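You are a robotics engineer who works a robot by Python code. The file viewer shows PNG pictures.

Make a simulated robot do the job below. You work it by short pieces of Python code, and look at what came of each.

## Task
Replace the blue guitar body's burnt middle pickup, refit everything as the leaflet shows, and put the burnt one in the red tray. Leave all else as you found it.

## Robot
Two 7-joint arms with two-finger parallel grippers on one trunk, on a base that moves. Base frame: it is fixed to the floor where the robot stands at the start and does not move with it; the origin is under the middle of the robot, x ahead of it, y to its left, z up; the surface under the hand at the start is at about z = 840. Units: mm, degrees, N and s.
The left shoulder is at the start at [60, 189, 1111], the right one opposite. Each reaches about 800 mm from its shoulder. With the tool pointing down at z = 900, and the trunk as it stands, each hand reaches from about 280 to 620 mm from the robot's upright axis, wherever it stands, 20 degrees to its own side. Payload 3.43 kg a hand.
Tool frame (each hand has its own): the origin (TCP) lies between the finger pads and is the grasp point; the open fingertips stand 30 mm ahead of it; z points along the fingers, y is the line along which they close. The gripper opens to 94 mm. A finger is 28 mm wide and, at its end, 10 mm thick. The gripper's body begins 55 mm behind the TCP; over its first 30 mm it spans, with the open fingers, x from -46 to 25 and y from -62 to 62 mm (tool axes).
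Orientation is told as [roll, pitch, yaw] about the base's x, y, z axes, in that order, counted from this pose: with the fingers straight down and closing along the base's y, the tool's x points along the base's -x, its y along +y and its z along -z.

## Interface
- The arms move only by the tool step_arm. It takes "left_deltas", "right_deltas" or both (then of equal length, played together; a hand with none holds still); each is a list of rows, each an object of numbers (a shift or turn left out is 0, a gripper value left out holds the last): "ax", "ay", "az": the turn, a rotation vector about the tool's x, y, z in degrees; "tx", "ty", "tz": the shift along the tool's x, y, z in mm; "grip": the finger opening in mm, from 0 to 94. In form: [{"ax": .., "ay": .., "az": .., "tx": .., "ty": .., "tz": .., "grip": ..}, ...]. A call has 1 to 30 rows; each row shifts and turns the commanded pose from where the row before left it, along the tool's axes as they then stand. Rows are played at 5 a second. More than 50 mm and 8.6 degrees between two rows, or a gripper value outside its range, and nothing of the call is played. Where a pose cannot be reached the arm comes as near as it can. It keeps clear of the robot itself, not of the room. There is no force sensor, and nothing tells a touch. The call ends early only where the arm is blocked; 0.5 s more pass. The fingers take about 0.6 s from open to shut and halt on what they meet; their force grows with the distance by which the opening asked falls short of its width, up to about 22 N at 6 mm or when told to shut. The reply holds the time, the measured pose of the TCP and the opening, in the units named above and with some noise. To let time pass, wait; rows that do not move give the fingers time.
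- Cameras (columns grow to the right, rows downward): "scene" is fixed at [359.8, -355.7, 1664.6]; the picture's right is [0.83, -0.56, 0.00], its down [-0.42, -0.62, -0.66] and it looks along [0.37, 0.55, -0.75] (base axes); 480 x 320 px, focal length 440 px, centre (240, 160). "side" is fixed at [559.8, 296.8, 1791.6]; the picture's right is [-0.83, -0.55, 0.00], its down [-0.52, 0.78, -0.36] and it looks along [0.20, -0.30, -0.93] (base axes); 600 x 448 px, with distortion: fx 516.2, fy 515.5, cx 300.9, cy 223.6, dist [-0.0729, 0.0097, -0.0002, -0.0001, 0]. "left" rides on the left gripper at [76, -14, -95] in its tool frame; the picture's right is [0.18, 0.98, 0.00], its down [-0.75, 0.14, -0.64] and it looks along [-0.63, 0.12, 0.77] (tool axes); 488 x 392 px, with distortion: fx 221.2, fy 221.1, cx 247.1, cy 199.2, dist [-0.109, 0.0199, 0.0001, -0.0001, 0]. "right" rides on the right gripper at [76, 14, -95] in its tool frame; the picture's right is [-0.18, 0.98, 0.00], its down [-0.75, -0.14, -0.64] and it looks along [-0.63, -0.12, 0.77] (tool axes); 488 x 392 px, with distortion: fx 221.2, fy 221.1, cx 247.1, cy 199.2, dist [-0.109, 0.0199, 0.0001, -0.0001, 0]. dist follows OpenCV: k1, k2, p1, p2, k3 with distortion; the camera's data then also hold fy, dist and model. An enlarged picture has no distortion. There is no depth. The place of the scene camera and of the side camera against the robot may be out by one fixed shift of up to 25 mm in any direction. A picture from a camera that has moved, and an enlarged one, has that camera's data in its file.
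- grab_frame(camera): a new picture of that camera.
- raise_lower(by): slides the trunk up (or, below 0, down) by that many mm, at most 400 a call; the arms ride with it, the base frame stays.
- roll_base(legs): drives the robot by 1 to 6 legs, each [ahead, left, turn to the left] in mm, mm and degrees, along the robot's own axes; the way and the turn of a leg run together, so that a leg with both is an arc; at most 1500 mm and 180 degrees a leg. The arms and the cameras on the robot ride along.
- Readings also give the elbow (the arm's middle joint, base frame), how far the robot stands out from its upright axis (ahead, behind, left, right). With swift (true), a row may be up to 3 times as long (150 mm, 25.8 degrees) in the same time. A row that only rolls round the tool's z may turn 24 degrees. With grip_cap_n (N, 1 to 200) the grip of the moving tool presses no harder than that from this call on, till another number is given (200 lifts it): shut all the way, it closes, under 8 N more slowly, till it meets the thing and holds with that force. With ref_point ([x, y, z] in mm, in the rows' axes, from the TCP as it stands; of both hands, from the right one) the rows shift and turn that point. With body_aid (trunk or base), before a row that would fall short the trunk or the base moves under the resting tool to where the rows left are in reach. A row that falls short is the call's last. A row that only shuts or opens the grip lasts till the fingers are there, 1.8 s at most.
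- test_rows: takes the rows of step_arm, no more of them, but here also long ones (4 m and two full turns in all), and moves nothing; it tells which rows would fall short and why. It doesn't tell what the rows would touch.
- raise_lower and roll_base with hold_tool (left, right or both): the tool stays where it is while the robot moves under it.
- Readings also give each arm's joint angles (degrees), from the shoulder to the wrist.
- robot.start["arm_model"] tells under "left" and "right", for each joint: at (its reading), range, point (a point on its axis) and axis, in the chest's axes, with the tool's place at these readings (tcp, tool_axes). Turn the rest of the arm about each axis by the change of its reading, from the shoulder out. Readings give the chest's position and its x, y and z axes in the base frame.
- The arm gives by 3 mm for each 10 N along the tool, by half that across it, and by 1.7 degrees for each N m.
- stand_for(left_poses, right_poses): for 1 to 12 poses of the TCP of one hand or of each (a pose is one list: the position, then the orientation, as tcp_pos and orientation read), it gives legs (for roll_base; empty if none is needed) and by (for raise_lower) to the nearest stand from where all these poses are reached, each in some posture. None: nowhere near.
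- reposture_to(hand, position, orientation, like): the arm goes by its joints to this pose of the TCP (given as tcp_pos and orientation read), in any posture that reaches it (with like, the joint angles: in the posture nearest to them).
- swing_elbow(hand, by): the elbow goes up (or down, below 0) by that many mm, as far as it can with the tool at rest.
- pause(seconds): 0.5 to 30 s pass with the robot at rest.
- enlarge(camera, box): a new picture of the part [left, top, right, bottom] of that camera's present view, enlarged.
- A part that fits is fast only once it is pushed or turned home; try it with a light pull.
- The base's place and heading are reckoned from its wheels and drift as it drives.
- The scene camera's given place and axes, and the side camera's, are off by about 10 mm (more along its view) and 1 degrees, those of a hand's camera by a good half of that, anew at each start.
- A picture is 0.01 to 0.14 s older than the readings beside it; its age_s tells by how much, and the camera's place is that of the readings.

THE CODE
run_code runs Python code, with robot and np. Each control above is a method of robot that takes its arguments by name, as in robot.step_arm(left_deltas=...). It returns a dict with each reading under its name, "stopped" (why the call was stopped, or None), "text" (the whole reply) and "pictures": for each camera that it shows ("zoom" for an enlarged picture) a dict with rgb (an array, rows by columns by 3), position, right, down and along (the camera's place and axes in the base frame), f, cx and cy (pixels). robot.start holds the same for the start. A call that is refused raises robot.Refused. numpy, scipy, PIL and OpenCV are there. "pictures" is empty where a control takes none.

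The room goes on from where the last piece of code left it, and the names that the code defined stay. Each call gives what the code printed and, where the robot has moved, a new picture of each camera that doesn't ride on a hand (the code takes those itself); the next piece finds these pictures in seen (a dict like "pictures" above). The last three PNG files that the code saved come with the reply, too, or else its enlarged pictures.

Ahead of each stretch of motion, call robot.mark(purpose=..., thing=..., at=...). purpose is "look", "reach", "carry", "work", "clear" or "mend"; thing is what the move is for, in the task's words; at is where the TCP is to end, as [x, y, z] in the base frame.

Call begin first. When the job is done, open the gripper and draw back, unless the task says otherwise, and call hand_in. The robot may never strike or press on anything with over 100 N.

Request:
begin()

```text
The code runs in /workdir/runs/start0.
t: 0.0
left_tcp_pos: [461.9, 168.1, 1051.2]
left_orientation: [0.0, 0.0, 0.0]
left_gripper_width: 94.1
left_joint angles: [-2.9, 19.9, 8.4, 96.7, 0.0, 55.0, 2.9]
left_elbow: [219.1, 182.4, 1381.5]
right_tcp_pos: [367.9, -190.5, 1015.6]
right_orientation: [0.0, 0.2, 0.1]
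right_gripper_width: 93.7
right_joint angles: [0.2, 4.7, 16.8, 117.9, 0.0, 40.6, -0.2]
right_elbow: [163.1, -189.3, 1405.1]
trunk travel left (down, up): [-683.0, 307.0]
robot x, y, heading: [0.7, 0.4, -0.1]
stands out: [508.0, 230.0, 258.0, 255.0]
chest position: [1.9, 0.6, 1110.8]
chest axes: [[1.0, 0.0, -0.0014], [0.0, 1.0, 0.0001], [0.0014, -0.0001, 1.0]]
at 0 s; pictures: scene, side
```

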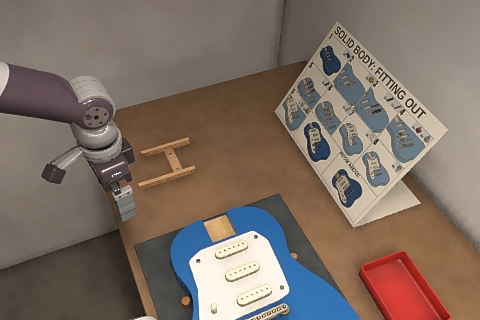

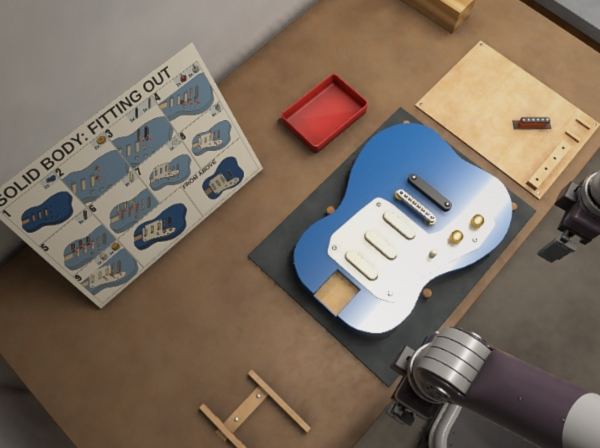

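```python
from PIL import Image
import cv2, json
print(robot.start.keys())
for k,v in robot.start.items():
    if k not in('pictures','text'): print(k,v)
for c,p in robot.start['pictures'].items():
    print(c,{k:(v if k!='rgb' else v.shape) for k,v in p.items()})
def save(p,name,scale=1):
    im=Image.fromarray(p['rgb'] if isinstance(p,dict) else p)
    if scale!=1: im=im.resize((int(im.width*scale),int(im.height*scale)),Image.LANCZOS)
    im.save(name)
def zoom(cam,box,name=None,scale=1):
    r=robot.enlarge(camera=cam,box=box)
    p=r['pictures']['zoom']
    if name: save(p,name,scale)
    return p
z1=zoom('scene',[270,10,460,230],'a.png',2)
print({k:(v if k!='rgb' else v.shape) for k,v in z1.items()})
z2=zoom('side',[0,40,270,310],'b.png',2)
z3=zoom('side',[280,110,530,350],'c.png',2)
```

```text
dict_keys(['stopped', 'text', 't', 'left_tcp_pos', 'left_orientation', 'left_gripper_width', 'left_joint angles', 'left_elbow', 'right_tcp_pos', 'right_orientation', 'right_gripper_width', 'right_joint angles', 'right_elbow', 'trunk travel left (down, up)', 'robot x, y, heading', 'stands out', 'chest position', 'chest axes', 'pictures', 'arm_model'])
stopped None
t 0.0
left_tcp_pos [461.9, 168.1, 1051.2]
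left_orientation [0.0, 0.0, 0.0]
left_gripper_width 94.1
left_joint angles [-2.9, 19.9, 8.4, 96.7, 0.0, 55.0, 2.9]
left_elbow [219.1, 182.4, 1381.5]
right_tcp_pos [367.9, -190.5, 1015.6]
right_orientation [0.0, 0.2, 0.1]
right_gripper_width 93.7
right_joint angles [0.2, 4.7, 16.8, 117.9, 0.0, 40.6, -0.2]
right_elbow [163.1, -189.3, 1405.1]
trunk travel left (down, up) [-683.0, 307.0]
robot x, y, heading [0.7, 0.4, -0.1]
stands out [508.0, 230.0, 258.0, 255.0]
chest position [1.9, 0.6, 1110.8]
chest axes [[1.0, 0.0, -0.0014], [0.0, 1.0, 0.0001], [0.0014, -0.0001, 1.0]]
arm_model {'left': {'at': [-2.95, 19.86, 8.42, 96.73, -0.01, 54.97, 2.95], 'range': [[-129.0, 129.0], [-18.0, 155.0], [-26.0, 95.0], [2.0, 147.0], [-164.0, 164.0], [-115.0, 55.0], [-172.0, 172.0]], 'point': [[58.6, 188.9, -99.5], [58.5, 188.9, 0.5], [112.1, 186.1, 149.9], [217.6, 180.7, 273.4], [308.3, 176.0, 252.3], [458.9, 168.3, 146.9], [459.0, 168.3, 76.9]], 'axis': [[-0.0014, 0.0001, 1.0], [0.0514, 0.9987, 0.0], [0.0514, 0.9987, 0.0], [0.0514, 0.9987, 0.0], [-0.8187, 0.0422, 0.5726], [0.0515, 0.9987, 0.0001], [-0.0017, 0.0, 1.0]], 'slides': [False, False, False, False, False, False, False], 'tcp': [459.2, 168.3, -58.1], 'tool_axes': [[-1.0, 0.0001, -0.0017], [0.0001, 1.0, 0.0], [0.0017, 0.0, -1.0]]}, 'right': {'at': [0.23, 4.67, 16.78, 117.88, 0.0, 40.64, -0.23], 'range': [[-129.0, 129.0], [-18.0, 155.0], [-26.0, 95.0], [2.0, 147.0], [-164.0, 164.0], [-115.0, 55.0], [-172.0, 172.0]], 'point': [[58.6, -188.8, -99.5], [58.5, -188.8, 0.5], [71.2, -188.8, 158.7], [161.4, -189.2, 293.9], [244.1, -189.5, 251.0], [364.2, -190.0, 111.7], [364.3, -190.0, 41.7]], 'axis': [[0.0014, -0.0001, -1.0], [0.004, 1.0, -0.0001], [0.004, 1.0, -0.0001], [0.004, 1.0, -0.0001], [0.6527, -0.0026, -0.7576], [0.004, 1.0, -0.0001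], [0.0018, -0.0001, -1.0]], 'slides': [False, False, False, False, False, False, False], 'tcp': [364.5, -190.0, -93.3], 'tool_axes': [[-1.0, 0.0, -0.0018], [0.0, 1.0, -0.0001], [0.0018, -0.0001, -1.0]]}}
scene {'position': array([ 359.8, -355.7, 1664.6]), 'right': array([ 0.8286, -0.5598,  0.    ]), 'down': array([-0.4213, -0.6237, -0.6584]), 'along': array([ 0.3685,  0.5456, -0.7527]), 'f': 439.6, 'cx': 240.0, 'cy': 160.0, 'age_s': 0.03, 'rgb': (320, 480, 3)}
right {'position': array([ 291.7, -177.1, 1110.8]), 'right': array([1.840e-01, 9.829e-01, 1.000e-04]), 'down': array([ 0.7541, -0.1412,  0.6415]), 'along': array([ 0.6305, -0.1179, -0.7672]), 'f': 221.2, 'cx': 247.1, 'cy': 199.2, 'fy': 221.1, 'dist': array([-1.09e-01,  1.99e-02,  1.00e-04, -1.00e-04,  0.00e+00]), 'model': 'radial', 'age_s': 0.037, 'rgb': (392, 488, 3)}
left {'position': array([ 385.8,  153.6, 1145.8]), 'right': array([-1.841e-01,  9.829e-01,  4.000e-04]), 'down': array([0.7532, 0.1408, 0.6426]), 'along': array([ 0.6315,  0.1187, -0.7662]), 'f': 221.2, 'cx': 247.1, 'cy': 199.2, 'fy': 221.1, 'dist': array([-1.09e-01,  1.99e-02,  1.00e-04, -1.00e-04,  0.00e+00]), 'model': 'radial', 'age_s': 0.049, 'rgb': (392, 488, 3)}
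side {'position': array([ 559.8,  296.8, 1791.6]), 'right': array([-0.8329, -0.5534,  0.    ]), 'down': array([-0.5168,  0.7779, -0.3576]), 'along': array([ 0.1979, -0.2978, -0.9339]), 'f': 516.2, 'cx': 300.9, 'cy': 223.6, 'fy': 515.5, 'dist': array([-0.0729,  0.0097, -0.0002, -0.0001,  0.    ]), 'model': 'radial', 'age_s': 0.024, 'rgb': (448, 600, 3)}
{'position': array([ 359.8, -355.7, 1664.6]), 'right': array([ 0.8286, -0.5598,  0.    ]), 'down': array([-0.4213, -0.6237, -0.6584]), 'along': array([ 0.3685,  0.5456, -0.7527]), 'f': 639.4, 'cx': 130.9, 'cy': 218.2, 'age_s': 0.03, 'rgb': (320, 480, 3)}
at 0 s; pictures: a.png, b.png, c.png
```

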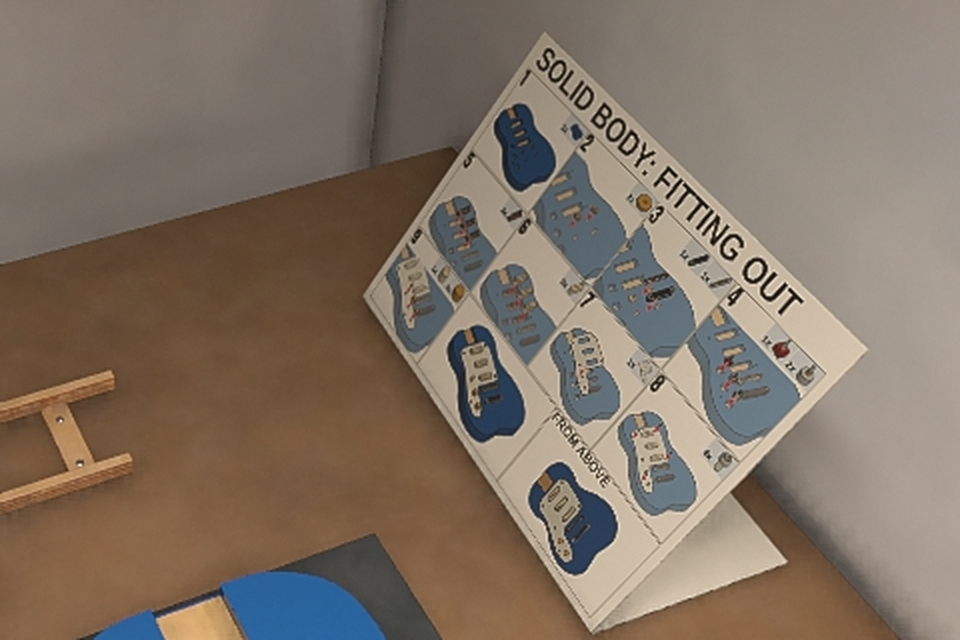

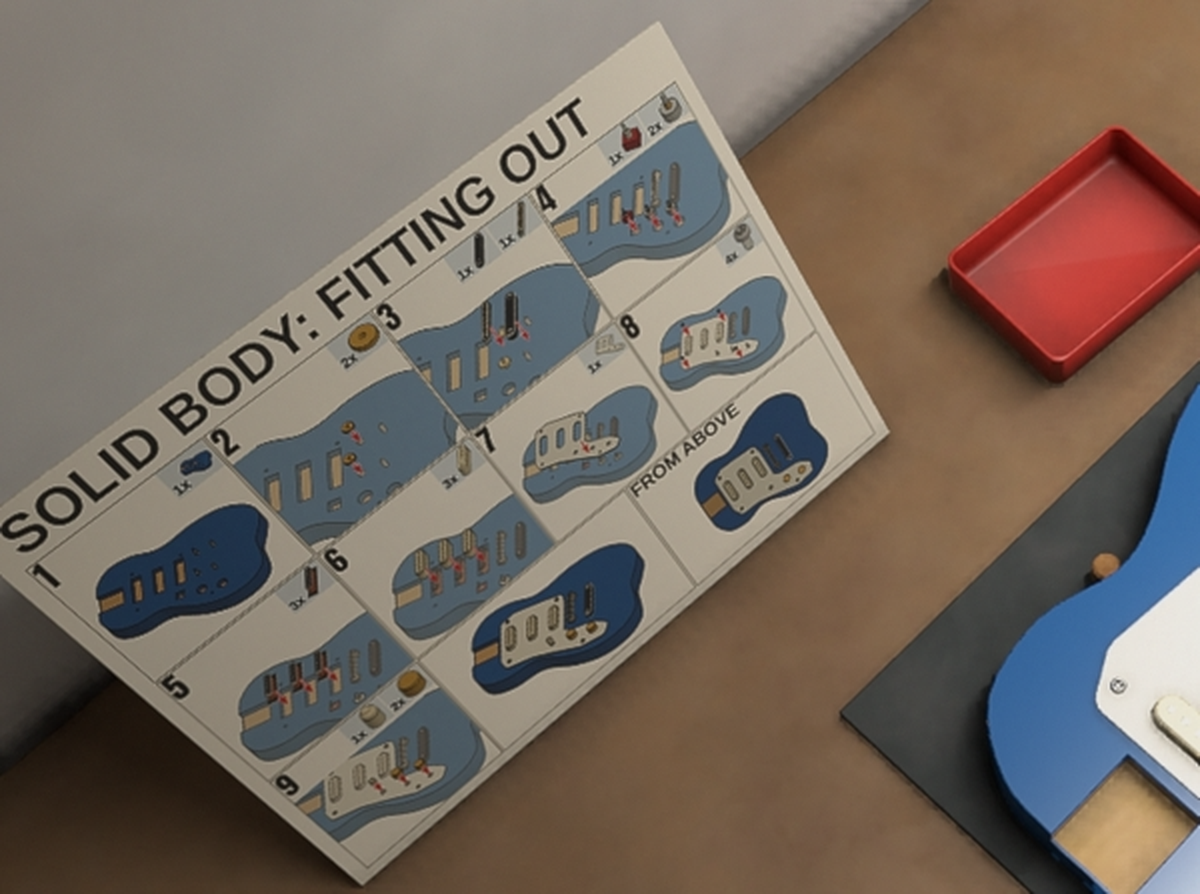

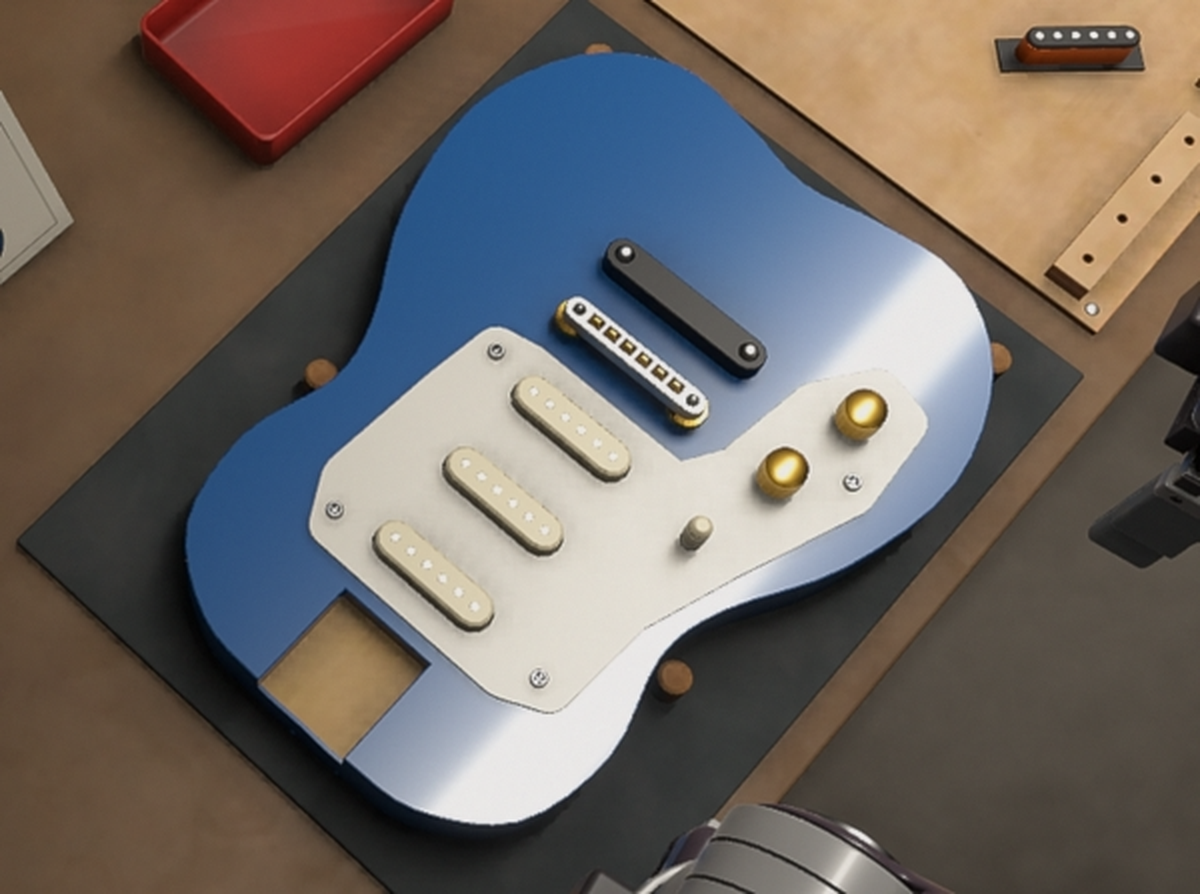

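```python
z=zoom('side',[40,200,140,290],'a.png',2)
z=zoom('side',[120,130,220,220],'b.png',2)
z=zoom('side',[170,70,260,160],'c.png',2)
```

```text
at 0 s; pictures: a.png, b.png, c.png
```

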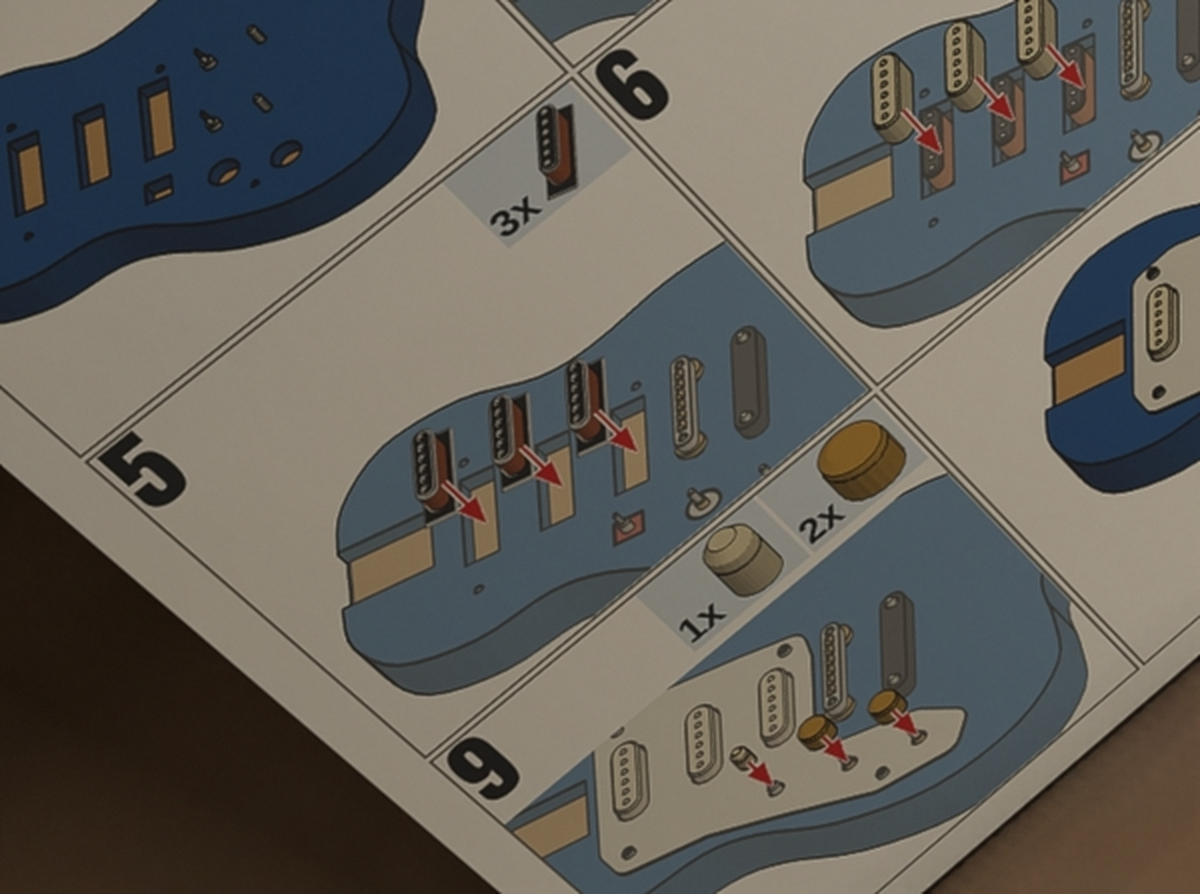

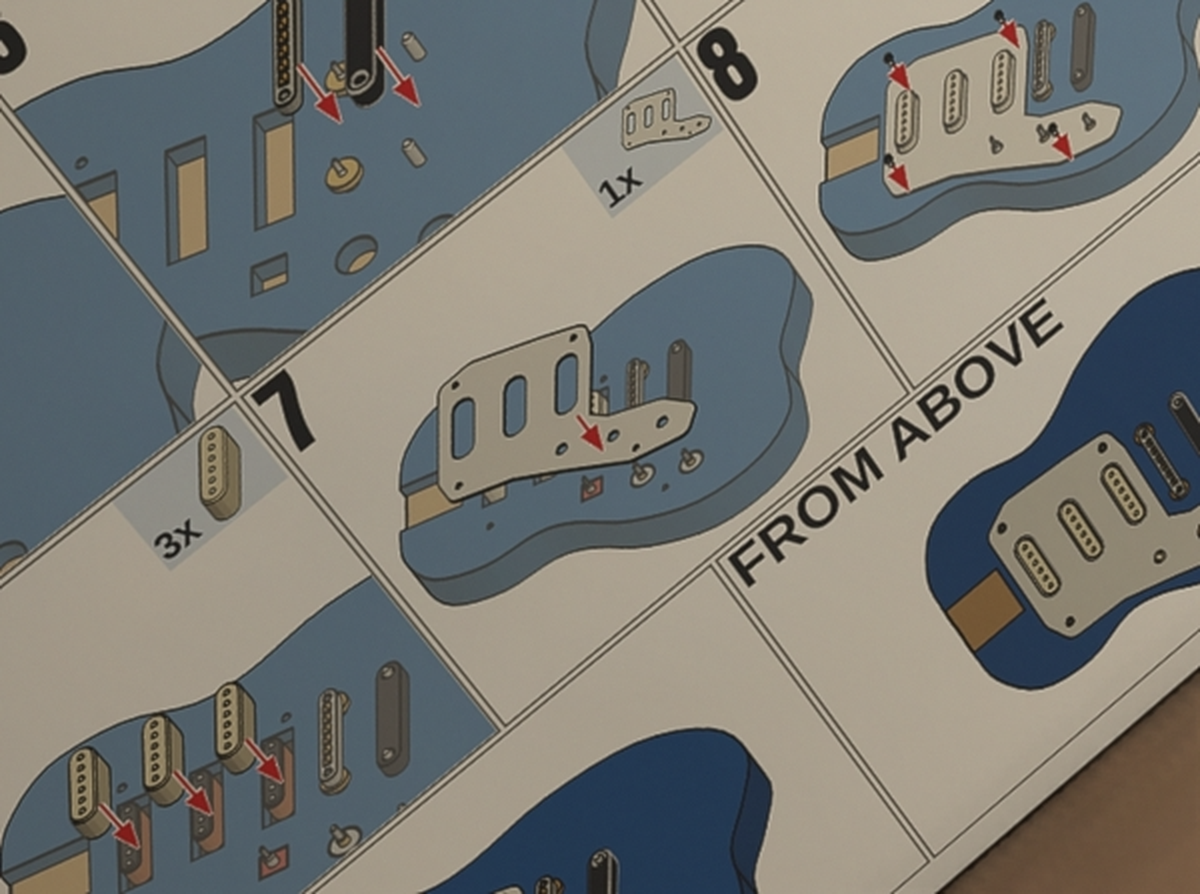

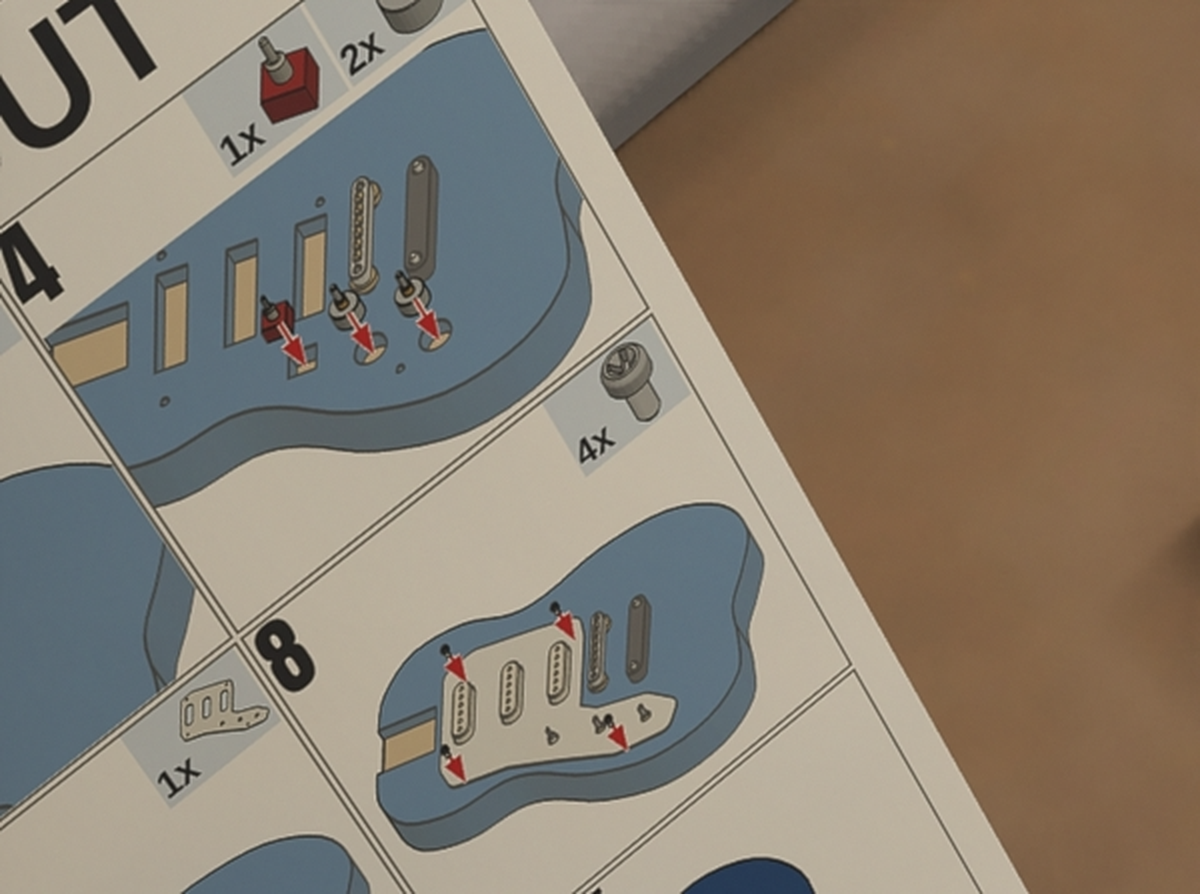

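```python
z=zoom('side',[400,30,600,210],'a.png',2)
save(robot.start['pictures']['right'],'b.png',2)
save(robot.start['pictures']['left'],'c.png',2)
```

```text
at 0 s; pictures: a.png, b.png, c.png
```

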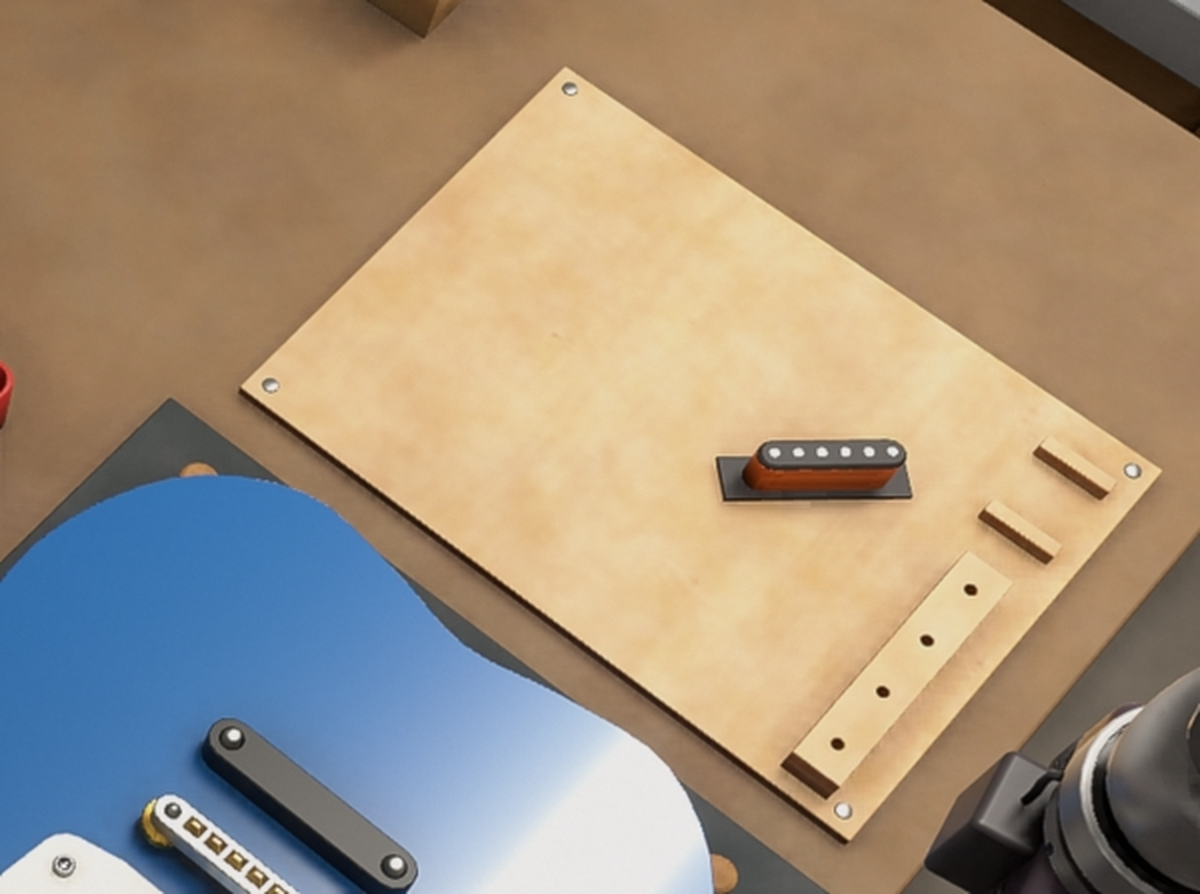

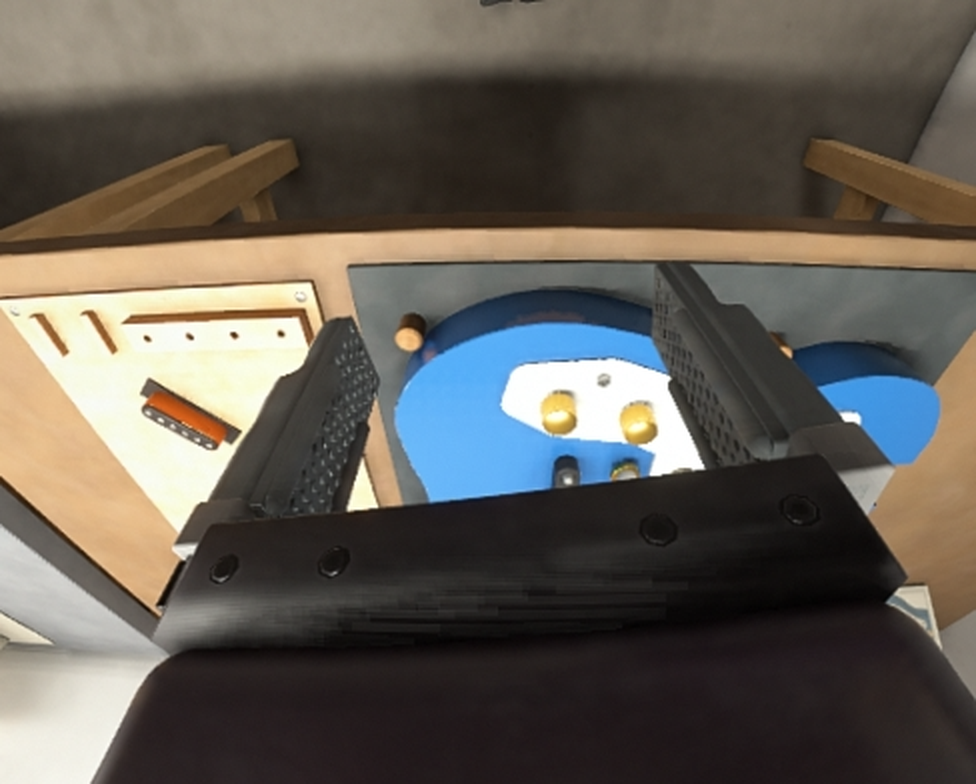

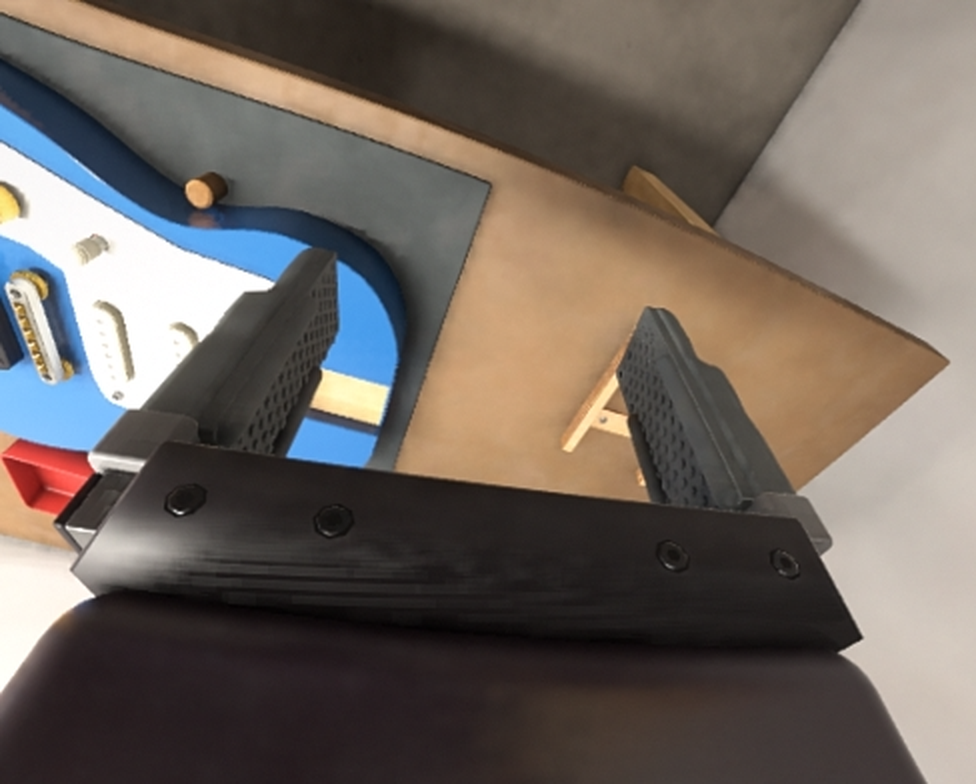

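```python
z=zoom('side',[380,0,500,80],'a.png',1.5)
z=zoom('side',[180,350,330,448],'b.png',1.5)
z=zoom('side',[410,195,500,275],'c.png',2)
```

```text
at 0 s; pictures: a.png, b.png, c.png
```

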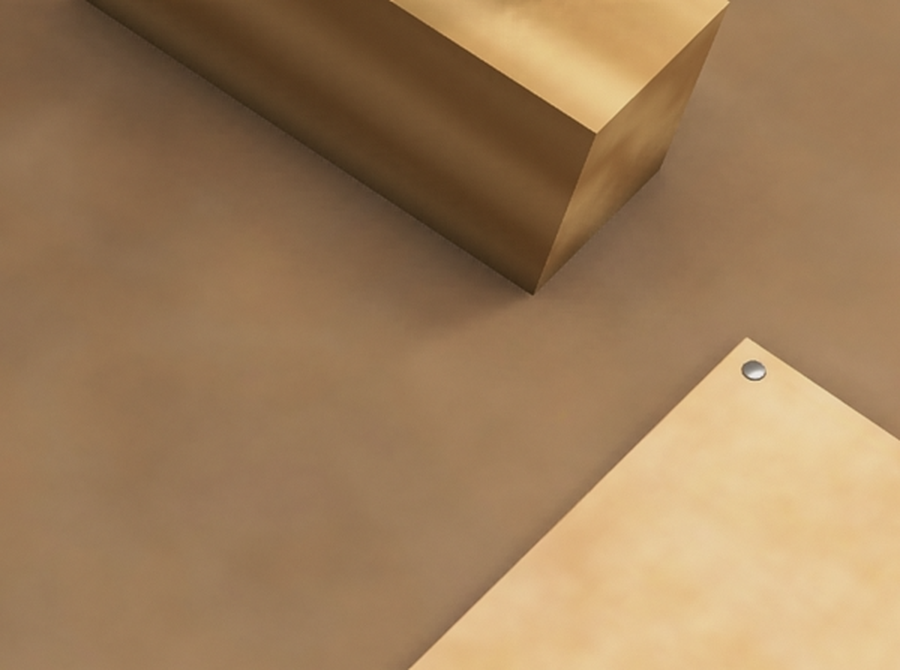

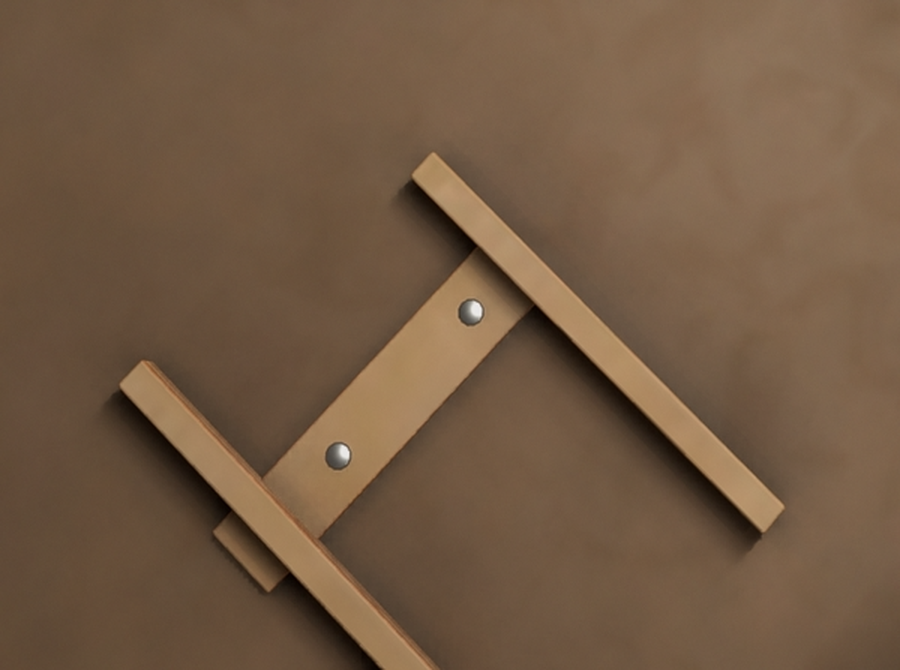

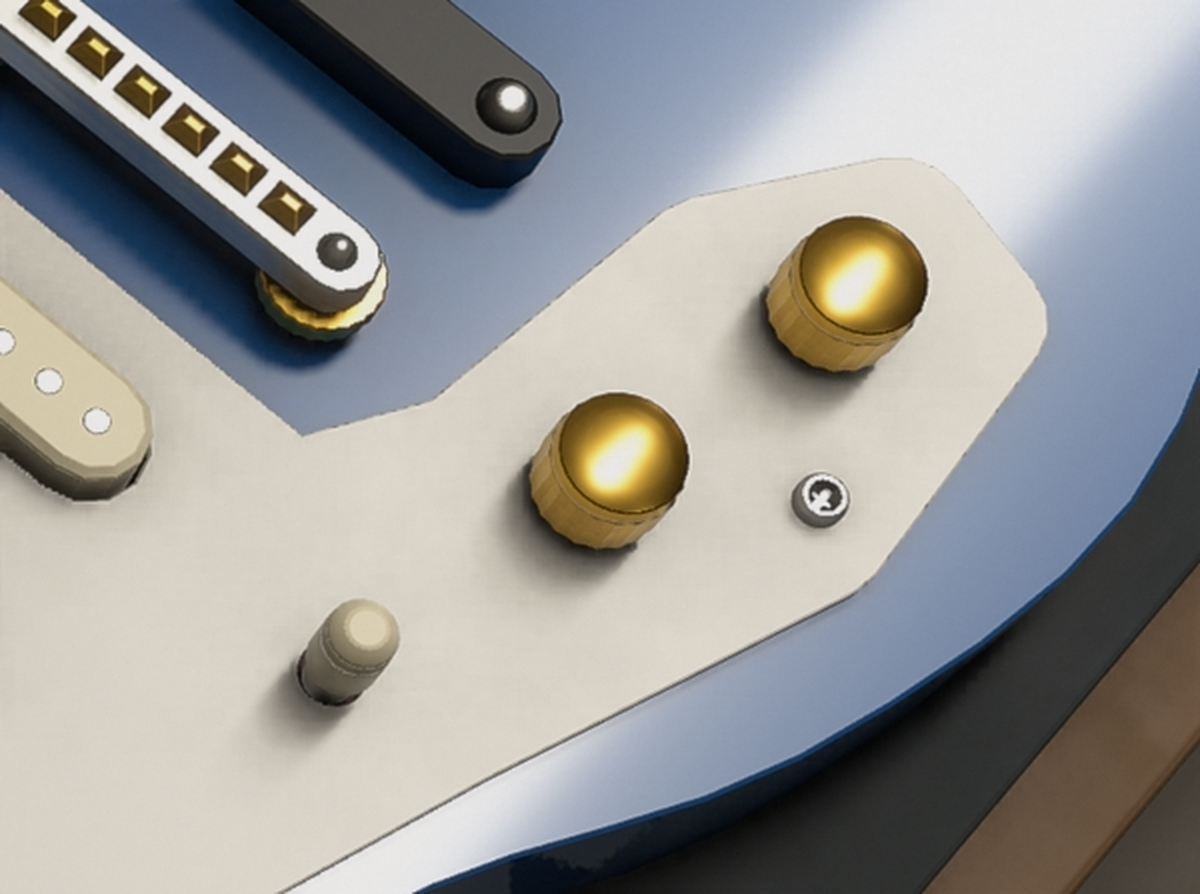

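```python
z=zoom('scene',[180,225,300,320],'a.png',2)
z=zoom('right',[230,160,360,250],'b.png',2)
z=zoom('left',[0,70,140,220],'c.png',2)
```

```text
at 0 s; pictures: a.png, b.png, c.png
```

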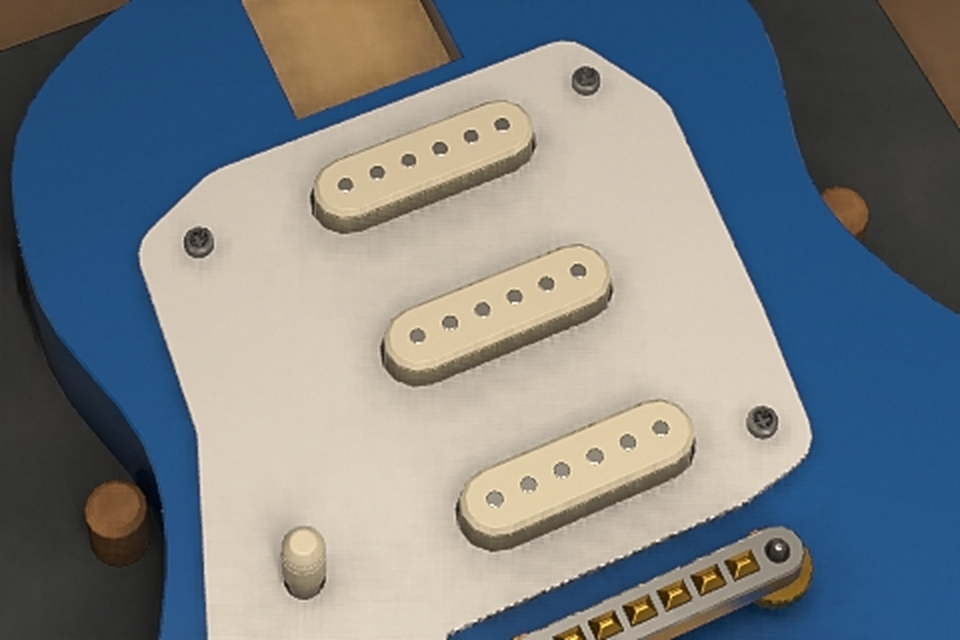

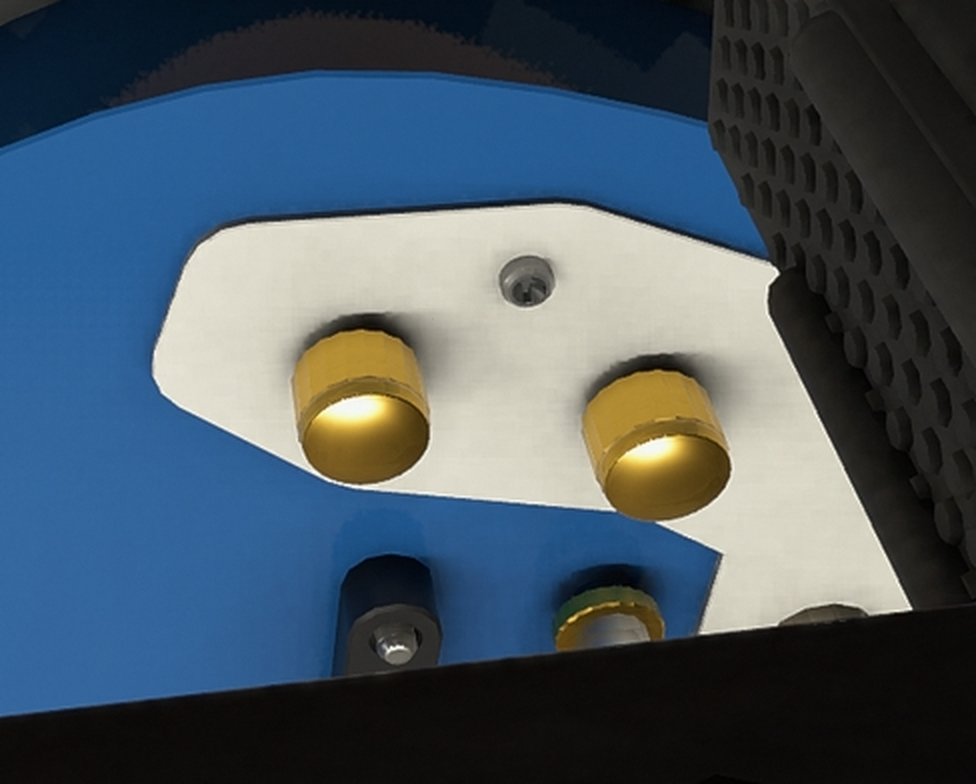

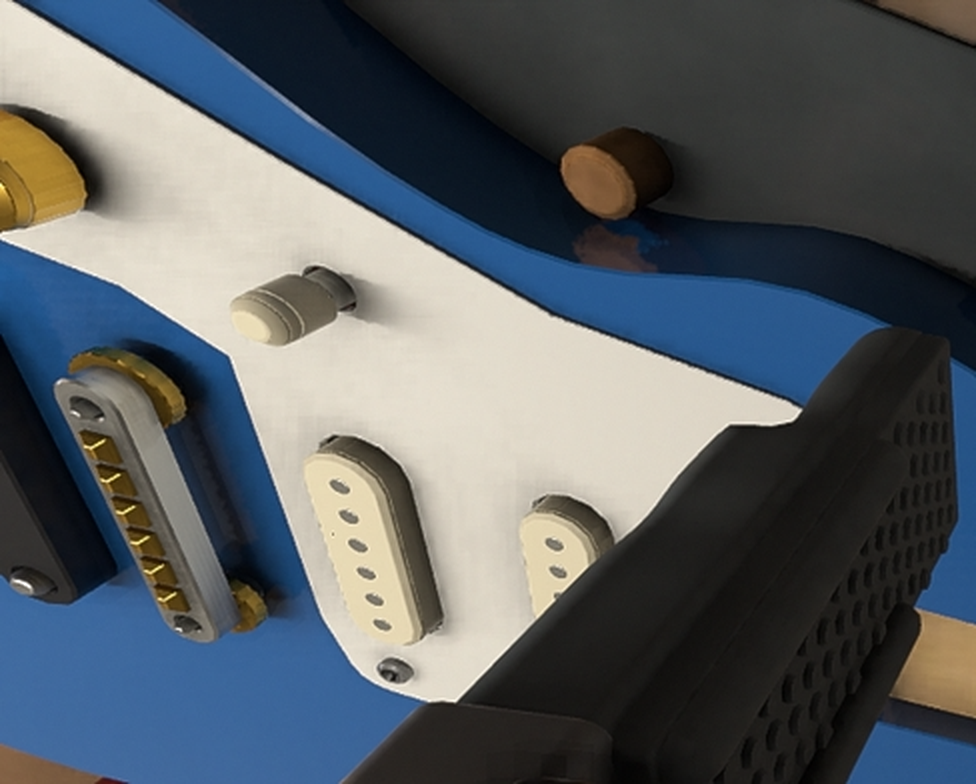

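```python
from scipy.spatial.transform import Rotation as Rot
from scipy.optimize import least_squares
np.set_printoptions(precision=2,suppress=True,linewidth=150)
def camR(p): return np.array([p['right'],p['down'],p['along']],float)
def ray(p,u,v):
    fx=p['f'];fy=p.get('fy',fx)
    x=(u-p['cx'])/fx;y=(v-p['cy'])/fy
    if 'dist' in p and p['dist'] is not None:
        q=cv2.undistortPoints(np.array([[[u,v]]],float),np.array([[fx,0,p['cx']],[0,fy,p['cy']],[0,0,1]]),np.array(p['dist'],float))
        x,y=q[0,0]
    d=camR(p).T@np.array([x,y,1.]);return np.array(p['position'],float),d/np.linalg.norm(d)
def onz(p,u,v,z):
    o,d=ray(p,u,v);return o+d*(z-o[2])/d[2]
def proj(p,X):
    c=camR(p)@(np.array(X,float)-p['position']);x,y=c[:2]/c[2]
    if 'dist' in p:
        k1,k2,p1,p2,k3=p['dist'];r2=x*x+y*y;s=1+k1*r2+k2*r2*r2
        x,y=x*s+2*p1*x*y+p2*(r2+2*x*x),y*s+p1*(r2+2*y*y)+2*p2*x*y
    return np.array([p['f']*x+p['cx'],p.get('fy',p['f'])*y+p['cy']])
def tri(rays):
    A=np.zeros((3,3));b=np.zeros(3)
    for o,d in rays:
        M=np.eye(3)-np.outer(d,d);A+=M;b+=M@o
    X=np.linalg.solve(A,b)
    return X,[float(np.linalg.norm(np.cross(X-o,d))) for o,d in rays]
S=robot.start['pictures']
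for n,(u,v) in dict(block=(450,32),block2=(473,17),board1=(482,41),board2=(416,104),board3=(541,198),board4=(600,122),newpu=(532,126),tray=(325,115),H=(250,410),knobA=(478,221),knobB=(456,238),mid=(381,245),leaf1=(100,307),leaf2=(262,169),hole1=(540,182),hole4=(565,148)).items():
    print(n,onz(S['side'],u,v,845))
print('mid',tri([ray(S['side'],381,244),ray(S['scene'],242,271)]))
print('knobA',tri([ray(S['side'],478.5,220),ray(S['right'],279.5,210)]))
print(robot.start['text'])
```

```text
block [ 735.85 -596.78  845.  ]
block2 [ 711.04 -669.41  845.  ]
board1 [ 661.75 -615.93  845.  ]
board2 [ 706.27 -375.55  845.  ]
board3 [ 384.31 -321.93  845.  ]
board4 [ 347.02 -565.86  845.  ]
newpu [ 470.05 -468.94  845.  ]
tray [ 855.49 -241.55  845.  ]
H [641.63 333.78 845.  ]
knobA [ 470.69 -204.15  845.  ]
knobB [ 491.01 -147.75  845.  ]
mid [606.6  -53.87 845.  ]
leaf1 [980.94 342.51 845.  ]
leaf2 [893.17 -60.86 845.  ]
hole1 [ 400.84 -354.24  845.  ]
hole4 [ 387.86 -459.51  845.  ]
mid (array([594.46, -34.16, 892.3 ]), [11.308741674349198, 11.308741674349019])
knobA (array([ 477.55, -171.2 ,  913.2 ]), [0.8207068726832399, 0.8207068726833383])
t: 0.0
left_tcp_pos: [461.9, 168.1, 1051.2]
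left_orientation: [0.0, 0.0, 0.0]
left_gripper_width: 94.1
left_joint angles: [-2.9, 19.9, 8.4, 96.7, 0.0, 55.0, 2.9]
left_elbow: [219.1, 182.4, 1381.5]
right_tcp_pos: [367.9, -190.5, 1015.6]
right_orientation: [0.0, 0.2, 0.1]
right_gripper_width: 93.7
right_joint angles: [0.2, 4.7, 16.8, 117.9, 0.0, 40.6, -0.2]
right_elbow: [163.1, -189.3, 1405.1]
trunk travel left (down, up): [-683.0, 307.0]
robot x, y, heading: [0.7, 0.4, -0.1]
stands out: [508.0, 230.0, 258.0, 255.0]
chest position: [1.9, 0.6, 1110.8]
chest axes: [[1.0, 0.0, -0.0014], [0.0, 1.0, 0.0001], [0.0014, -0.0001, 1.0]]
at 0 s; pictures: none, as the robot has not moved
```

```python
for c in S:
    print(c,[proj(S[c],X) for X in ([780,-630,900],[780,-630,1000],[900,-630,900])])
z=zoom('right',[0,200,130,392],'a.png',1.5)
z=zoom('side',[300,0,480,40],'b.png',1.5)
z=zoom('scene',[380,200,480,320],'c.png',1.5)
```

```text
scene [array([619.82, 536.59]), array([676.38, 535.41]), array([662.89, 474.38])]
right [array([107.76, 315.59]), array([ 89.82, 358.97]), array([132.4 , 332.49])]
left [array([-328.79,  218.88]), array([-1084.76,   346.12]), array([-163.42,  255.74])]
side [array([445.59,  -2.7 ]), array([457.43, -38.2 ]), array([399.68, -24.84])]
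at 0 s; pictures: a.png, b.png, c.png
```

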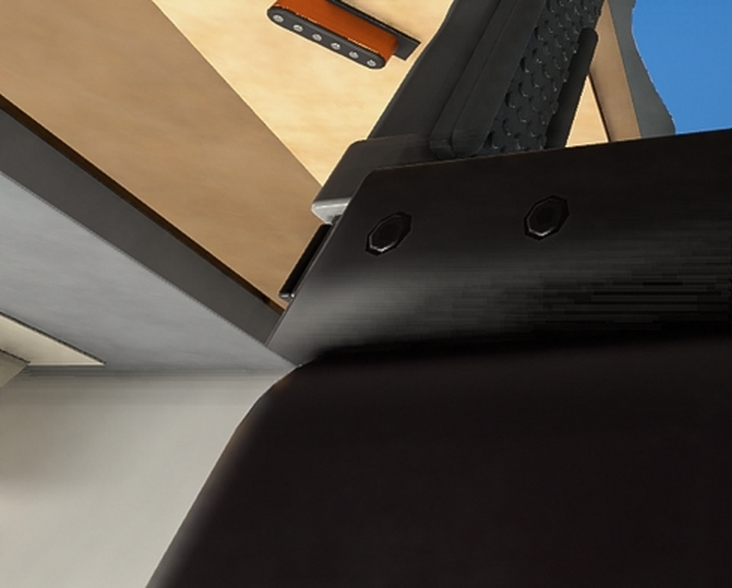

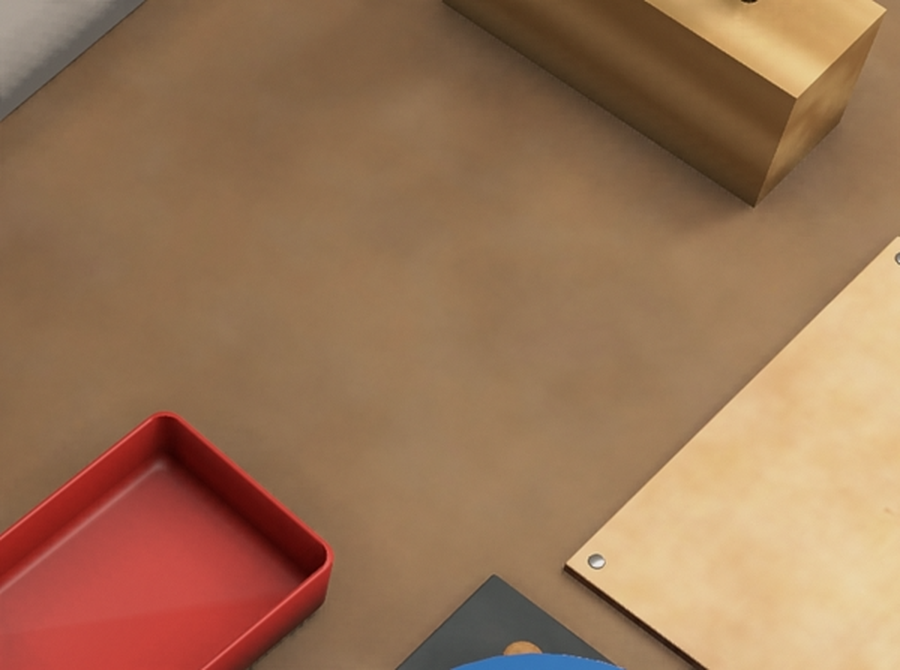

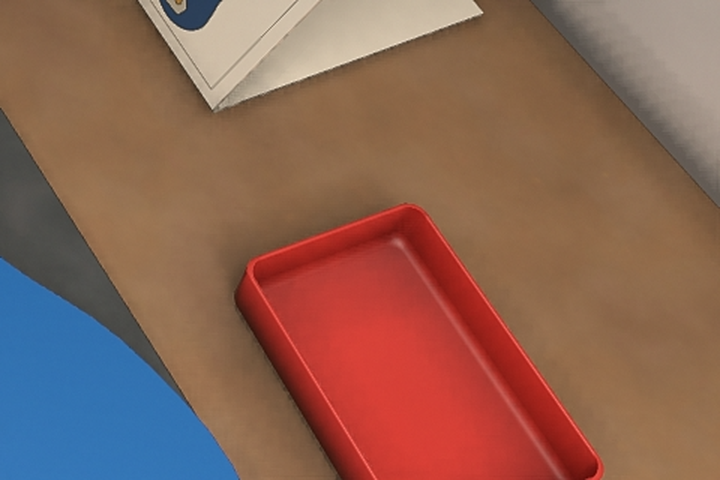

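```python
z=zoom('side',[400,0,480,14],'a.png',2)
z=zoom('side',[435,-10,470,15],'b.png',1.5)
```

```text
Traceback (most recent call last):
  File "code8", line 3, in <module>
    z=zoom('side',[435,-10,470,15],'b.png',1.5)
  File "code1", line 14, in zoom
    r=robot.enlarge(camera=cam,box=box)
Refused: -10 is not a number from 0 to 448
at 0 s; pictures: a.png
```

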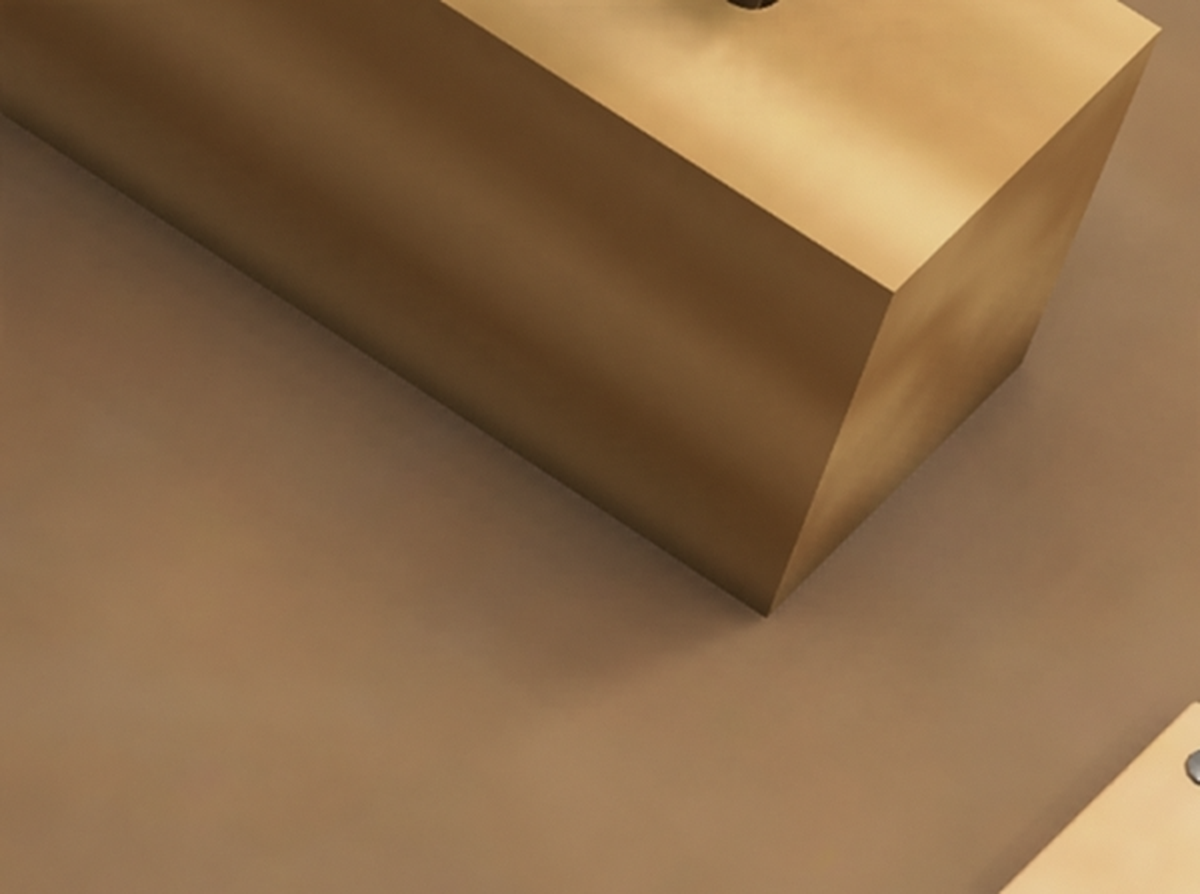

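```python
L=[]
for i in range(8):
    r=robot.grab_frame(camera='right')
    L.append(r)
print(r.keys())
print(r['text'])
for r in L: print(r.get('t'),r.get('right_tcp_pos'),r.get('right_orientation'),r['pictures']['right']['position'],r['pictures']['right']['along']*100)
def sf(**k):
    try:
        r=robot.stand_for(**k); print(r['text'])
    except Exception as e: print('ERR',e)
sf(right_poses=[[760,-630,1000,0,0,0]])
sf(right_poses=[[855,-240,900,0,0,0]])
sf(right_poses=[[855,-240,900,0,0,0],[470,-470,890,0,0,0],[595,-40,910,0,0,0]],left_poses=[[520,-100,910,0,0,0],[600,300,950,0,0,0]])
sf(right_poses=[[680,-10,1030,0,0,0],[530,60,1030,0,0,0],[470,-150,1030,0,0,0],[390,-360,1000,0,0,0],[390,-460,1000,0,0,0]])
sf(right_poses=[[680,-10,1030,0,0,0],[530,60,1030,0,0,0],[470,-150,1030,0,0,0],[390,-360,1000,0,0,0],[390,-460,1000,0,0,0],[760,-630,1000,0,0,0]])
sf(right_poses=[[1000,-200,900,0,0,0]])
```

```text
dict_keys(['stopped', 'text', 'taken', 'pictures'])
taken
None None None [ 291.7 -177.1 1110.8] [ 63.05 -11.79 -76.72]
None None None [ 291.7 -177.1 1110.8] [ 63.05 -11.79 -76.72]
None None None [ 291.7 -177.1 1110.8] [ 63.05 -11.79 -76.72]
None None None [ 291.7 -177.1 1110.8] [ 63.05 -11.79 -76.72]
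None None None [ 291.7 -177.1 1110.8] [ 63.05 -11.79 -76.72]
None None None [ 291.7 -177.1 1110.8] [ 63.05 -11.79 -76.72]
None None None [ 291.7 -177.1 1110.8] [ 63.05 -11.79 -76.72]
None None None [ 291.7 -177.1 1110.8] [ 63.05 -11.79 -76.72]
legs: [[300.0, -225.0, 0.0]]
by: 0.0
legs: [[300.0, 75.0, 0.0], [0.0, 0.0, 15.0]]
by: 0.0
legs: [[300.0, -75.0, 0.0], [0.0, 0.0, 15.0]]
by: 200.0
legs: [[225.0, 0.0, 0.0]]
by: 0.0
legs: [[225.0, -150.0, 0.0], [0.0, 0.0, 30.0]]
by: 300.0
legs: [[375.0, -75.0, 0.0], [0.0, 0.0, 30.0]]
by: 100.0
at 0 s; pictures: scene, side
```

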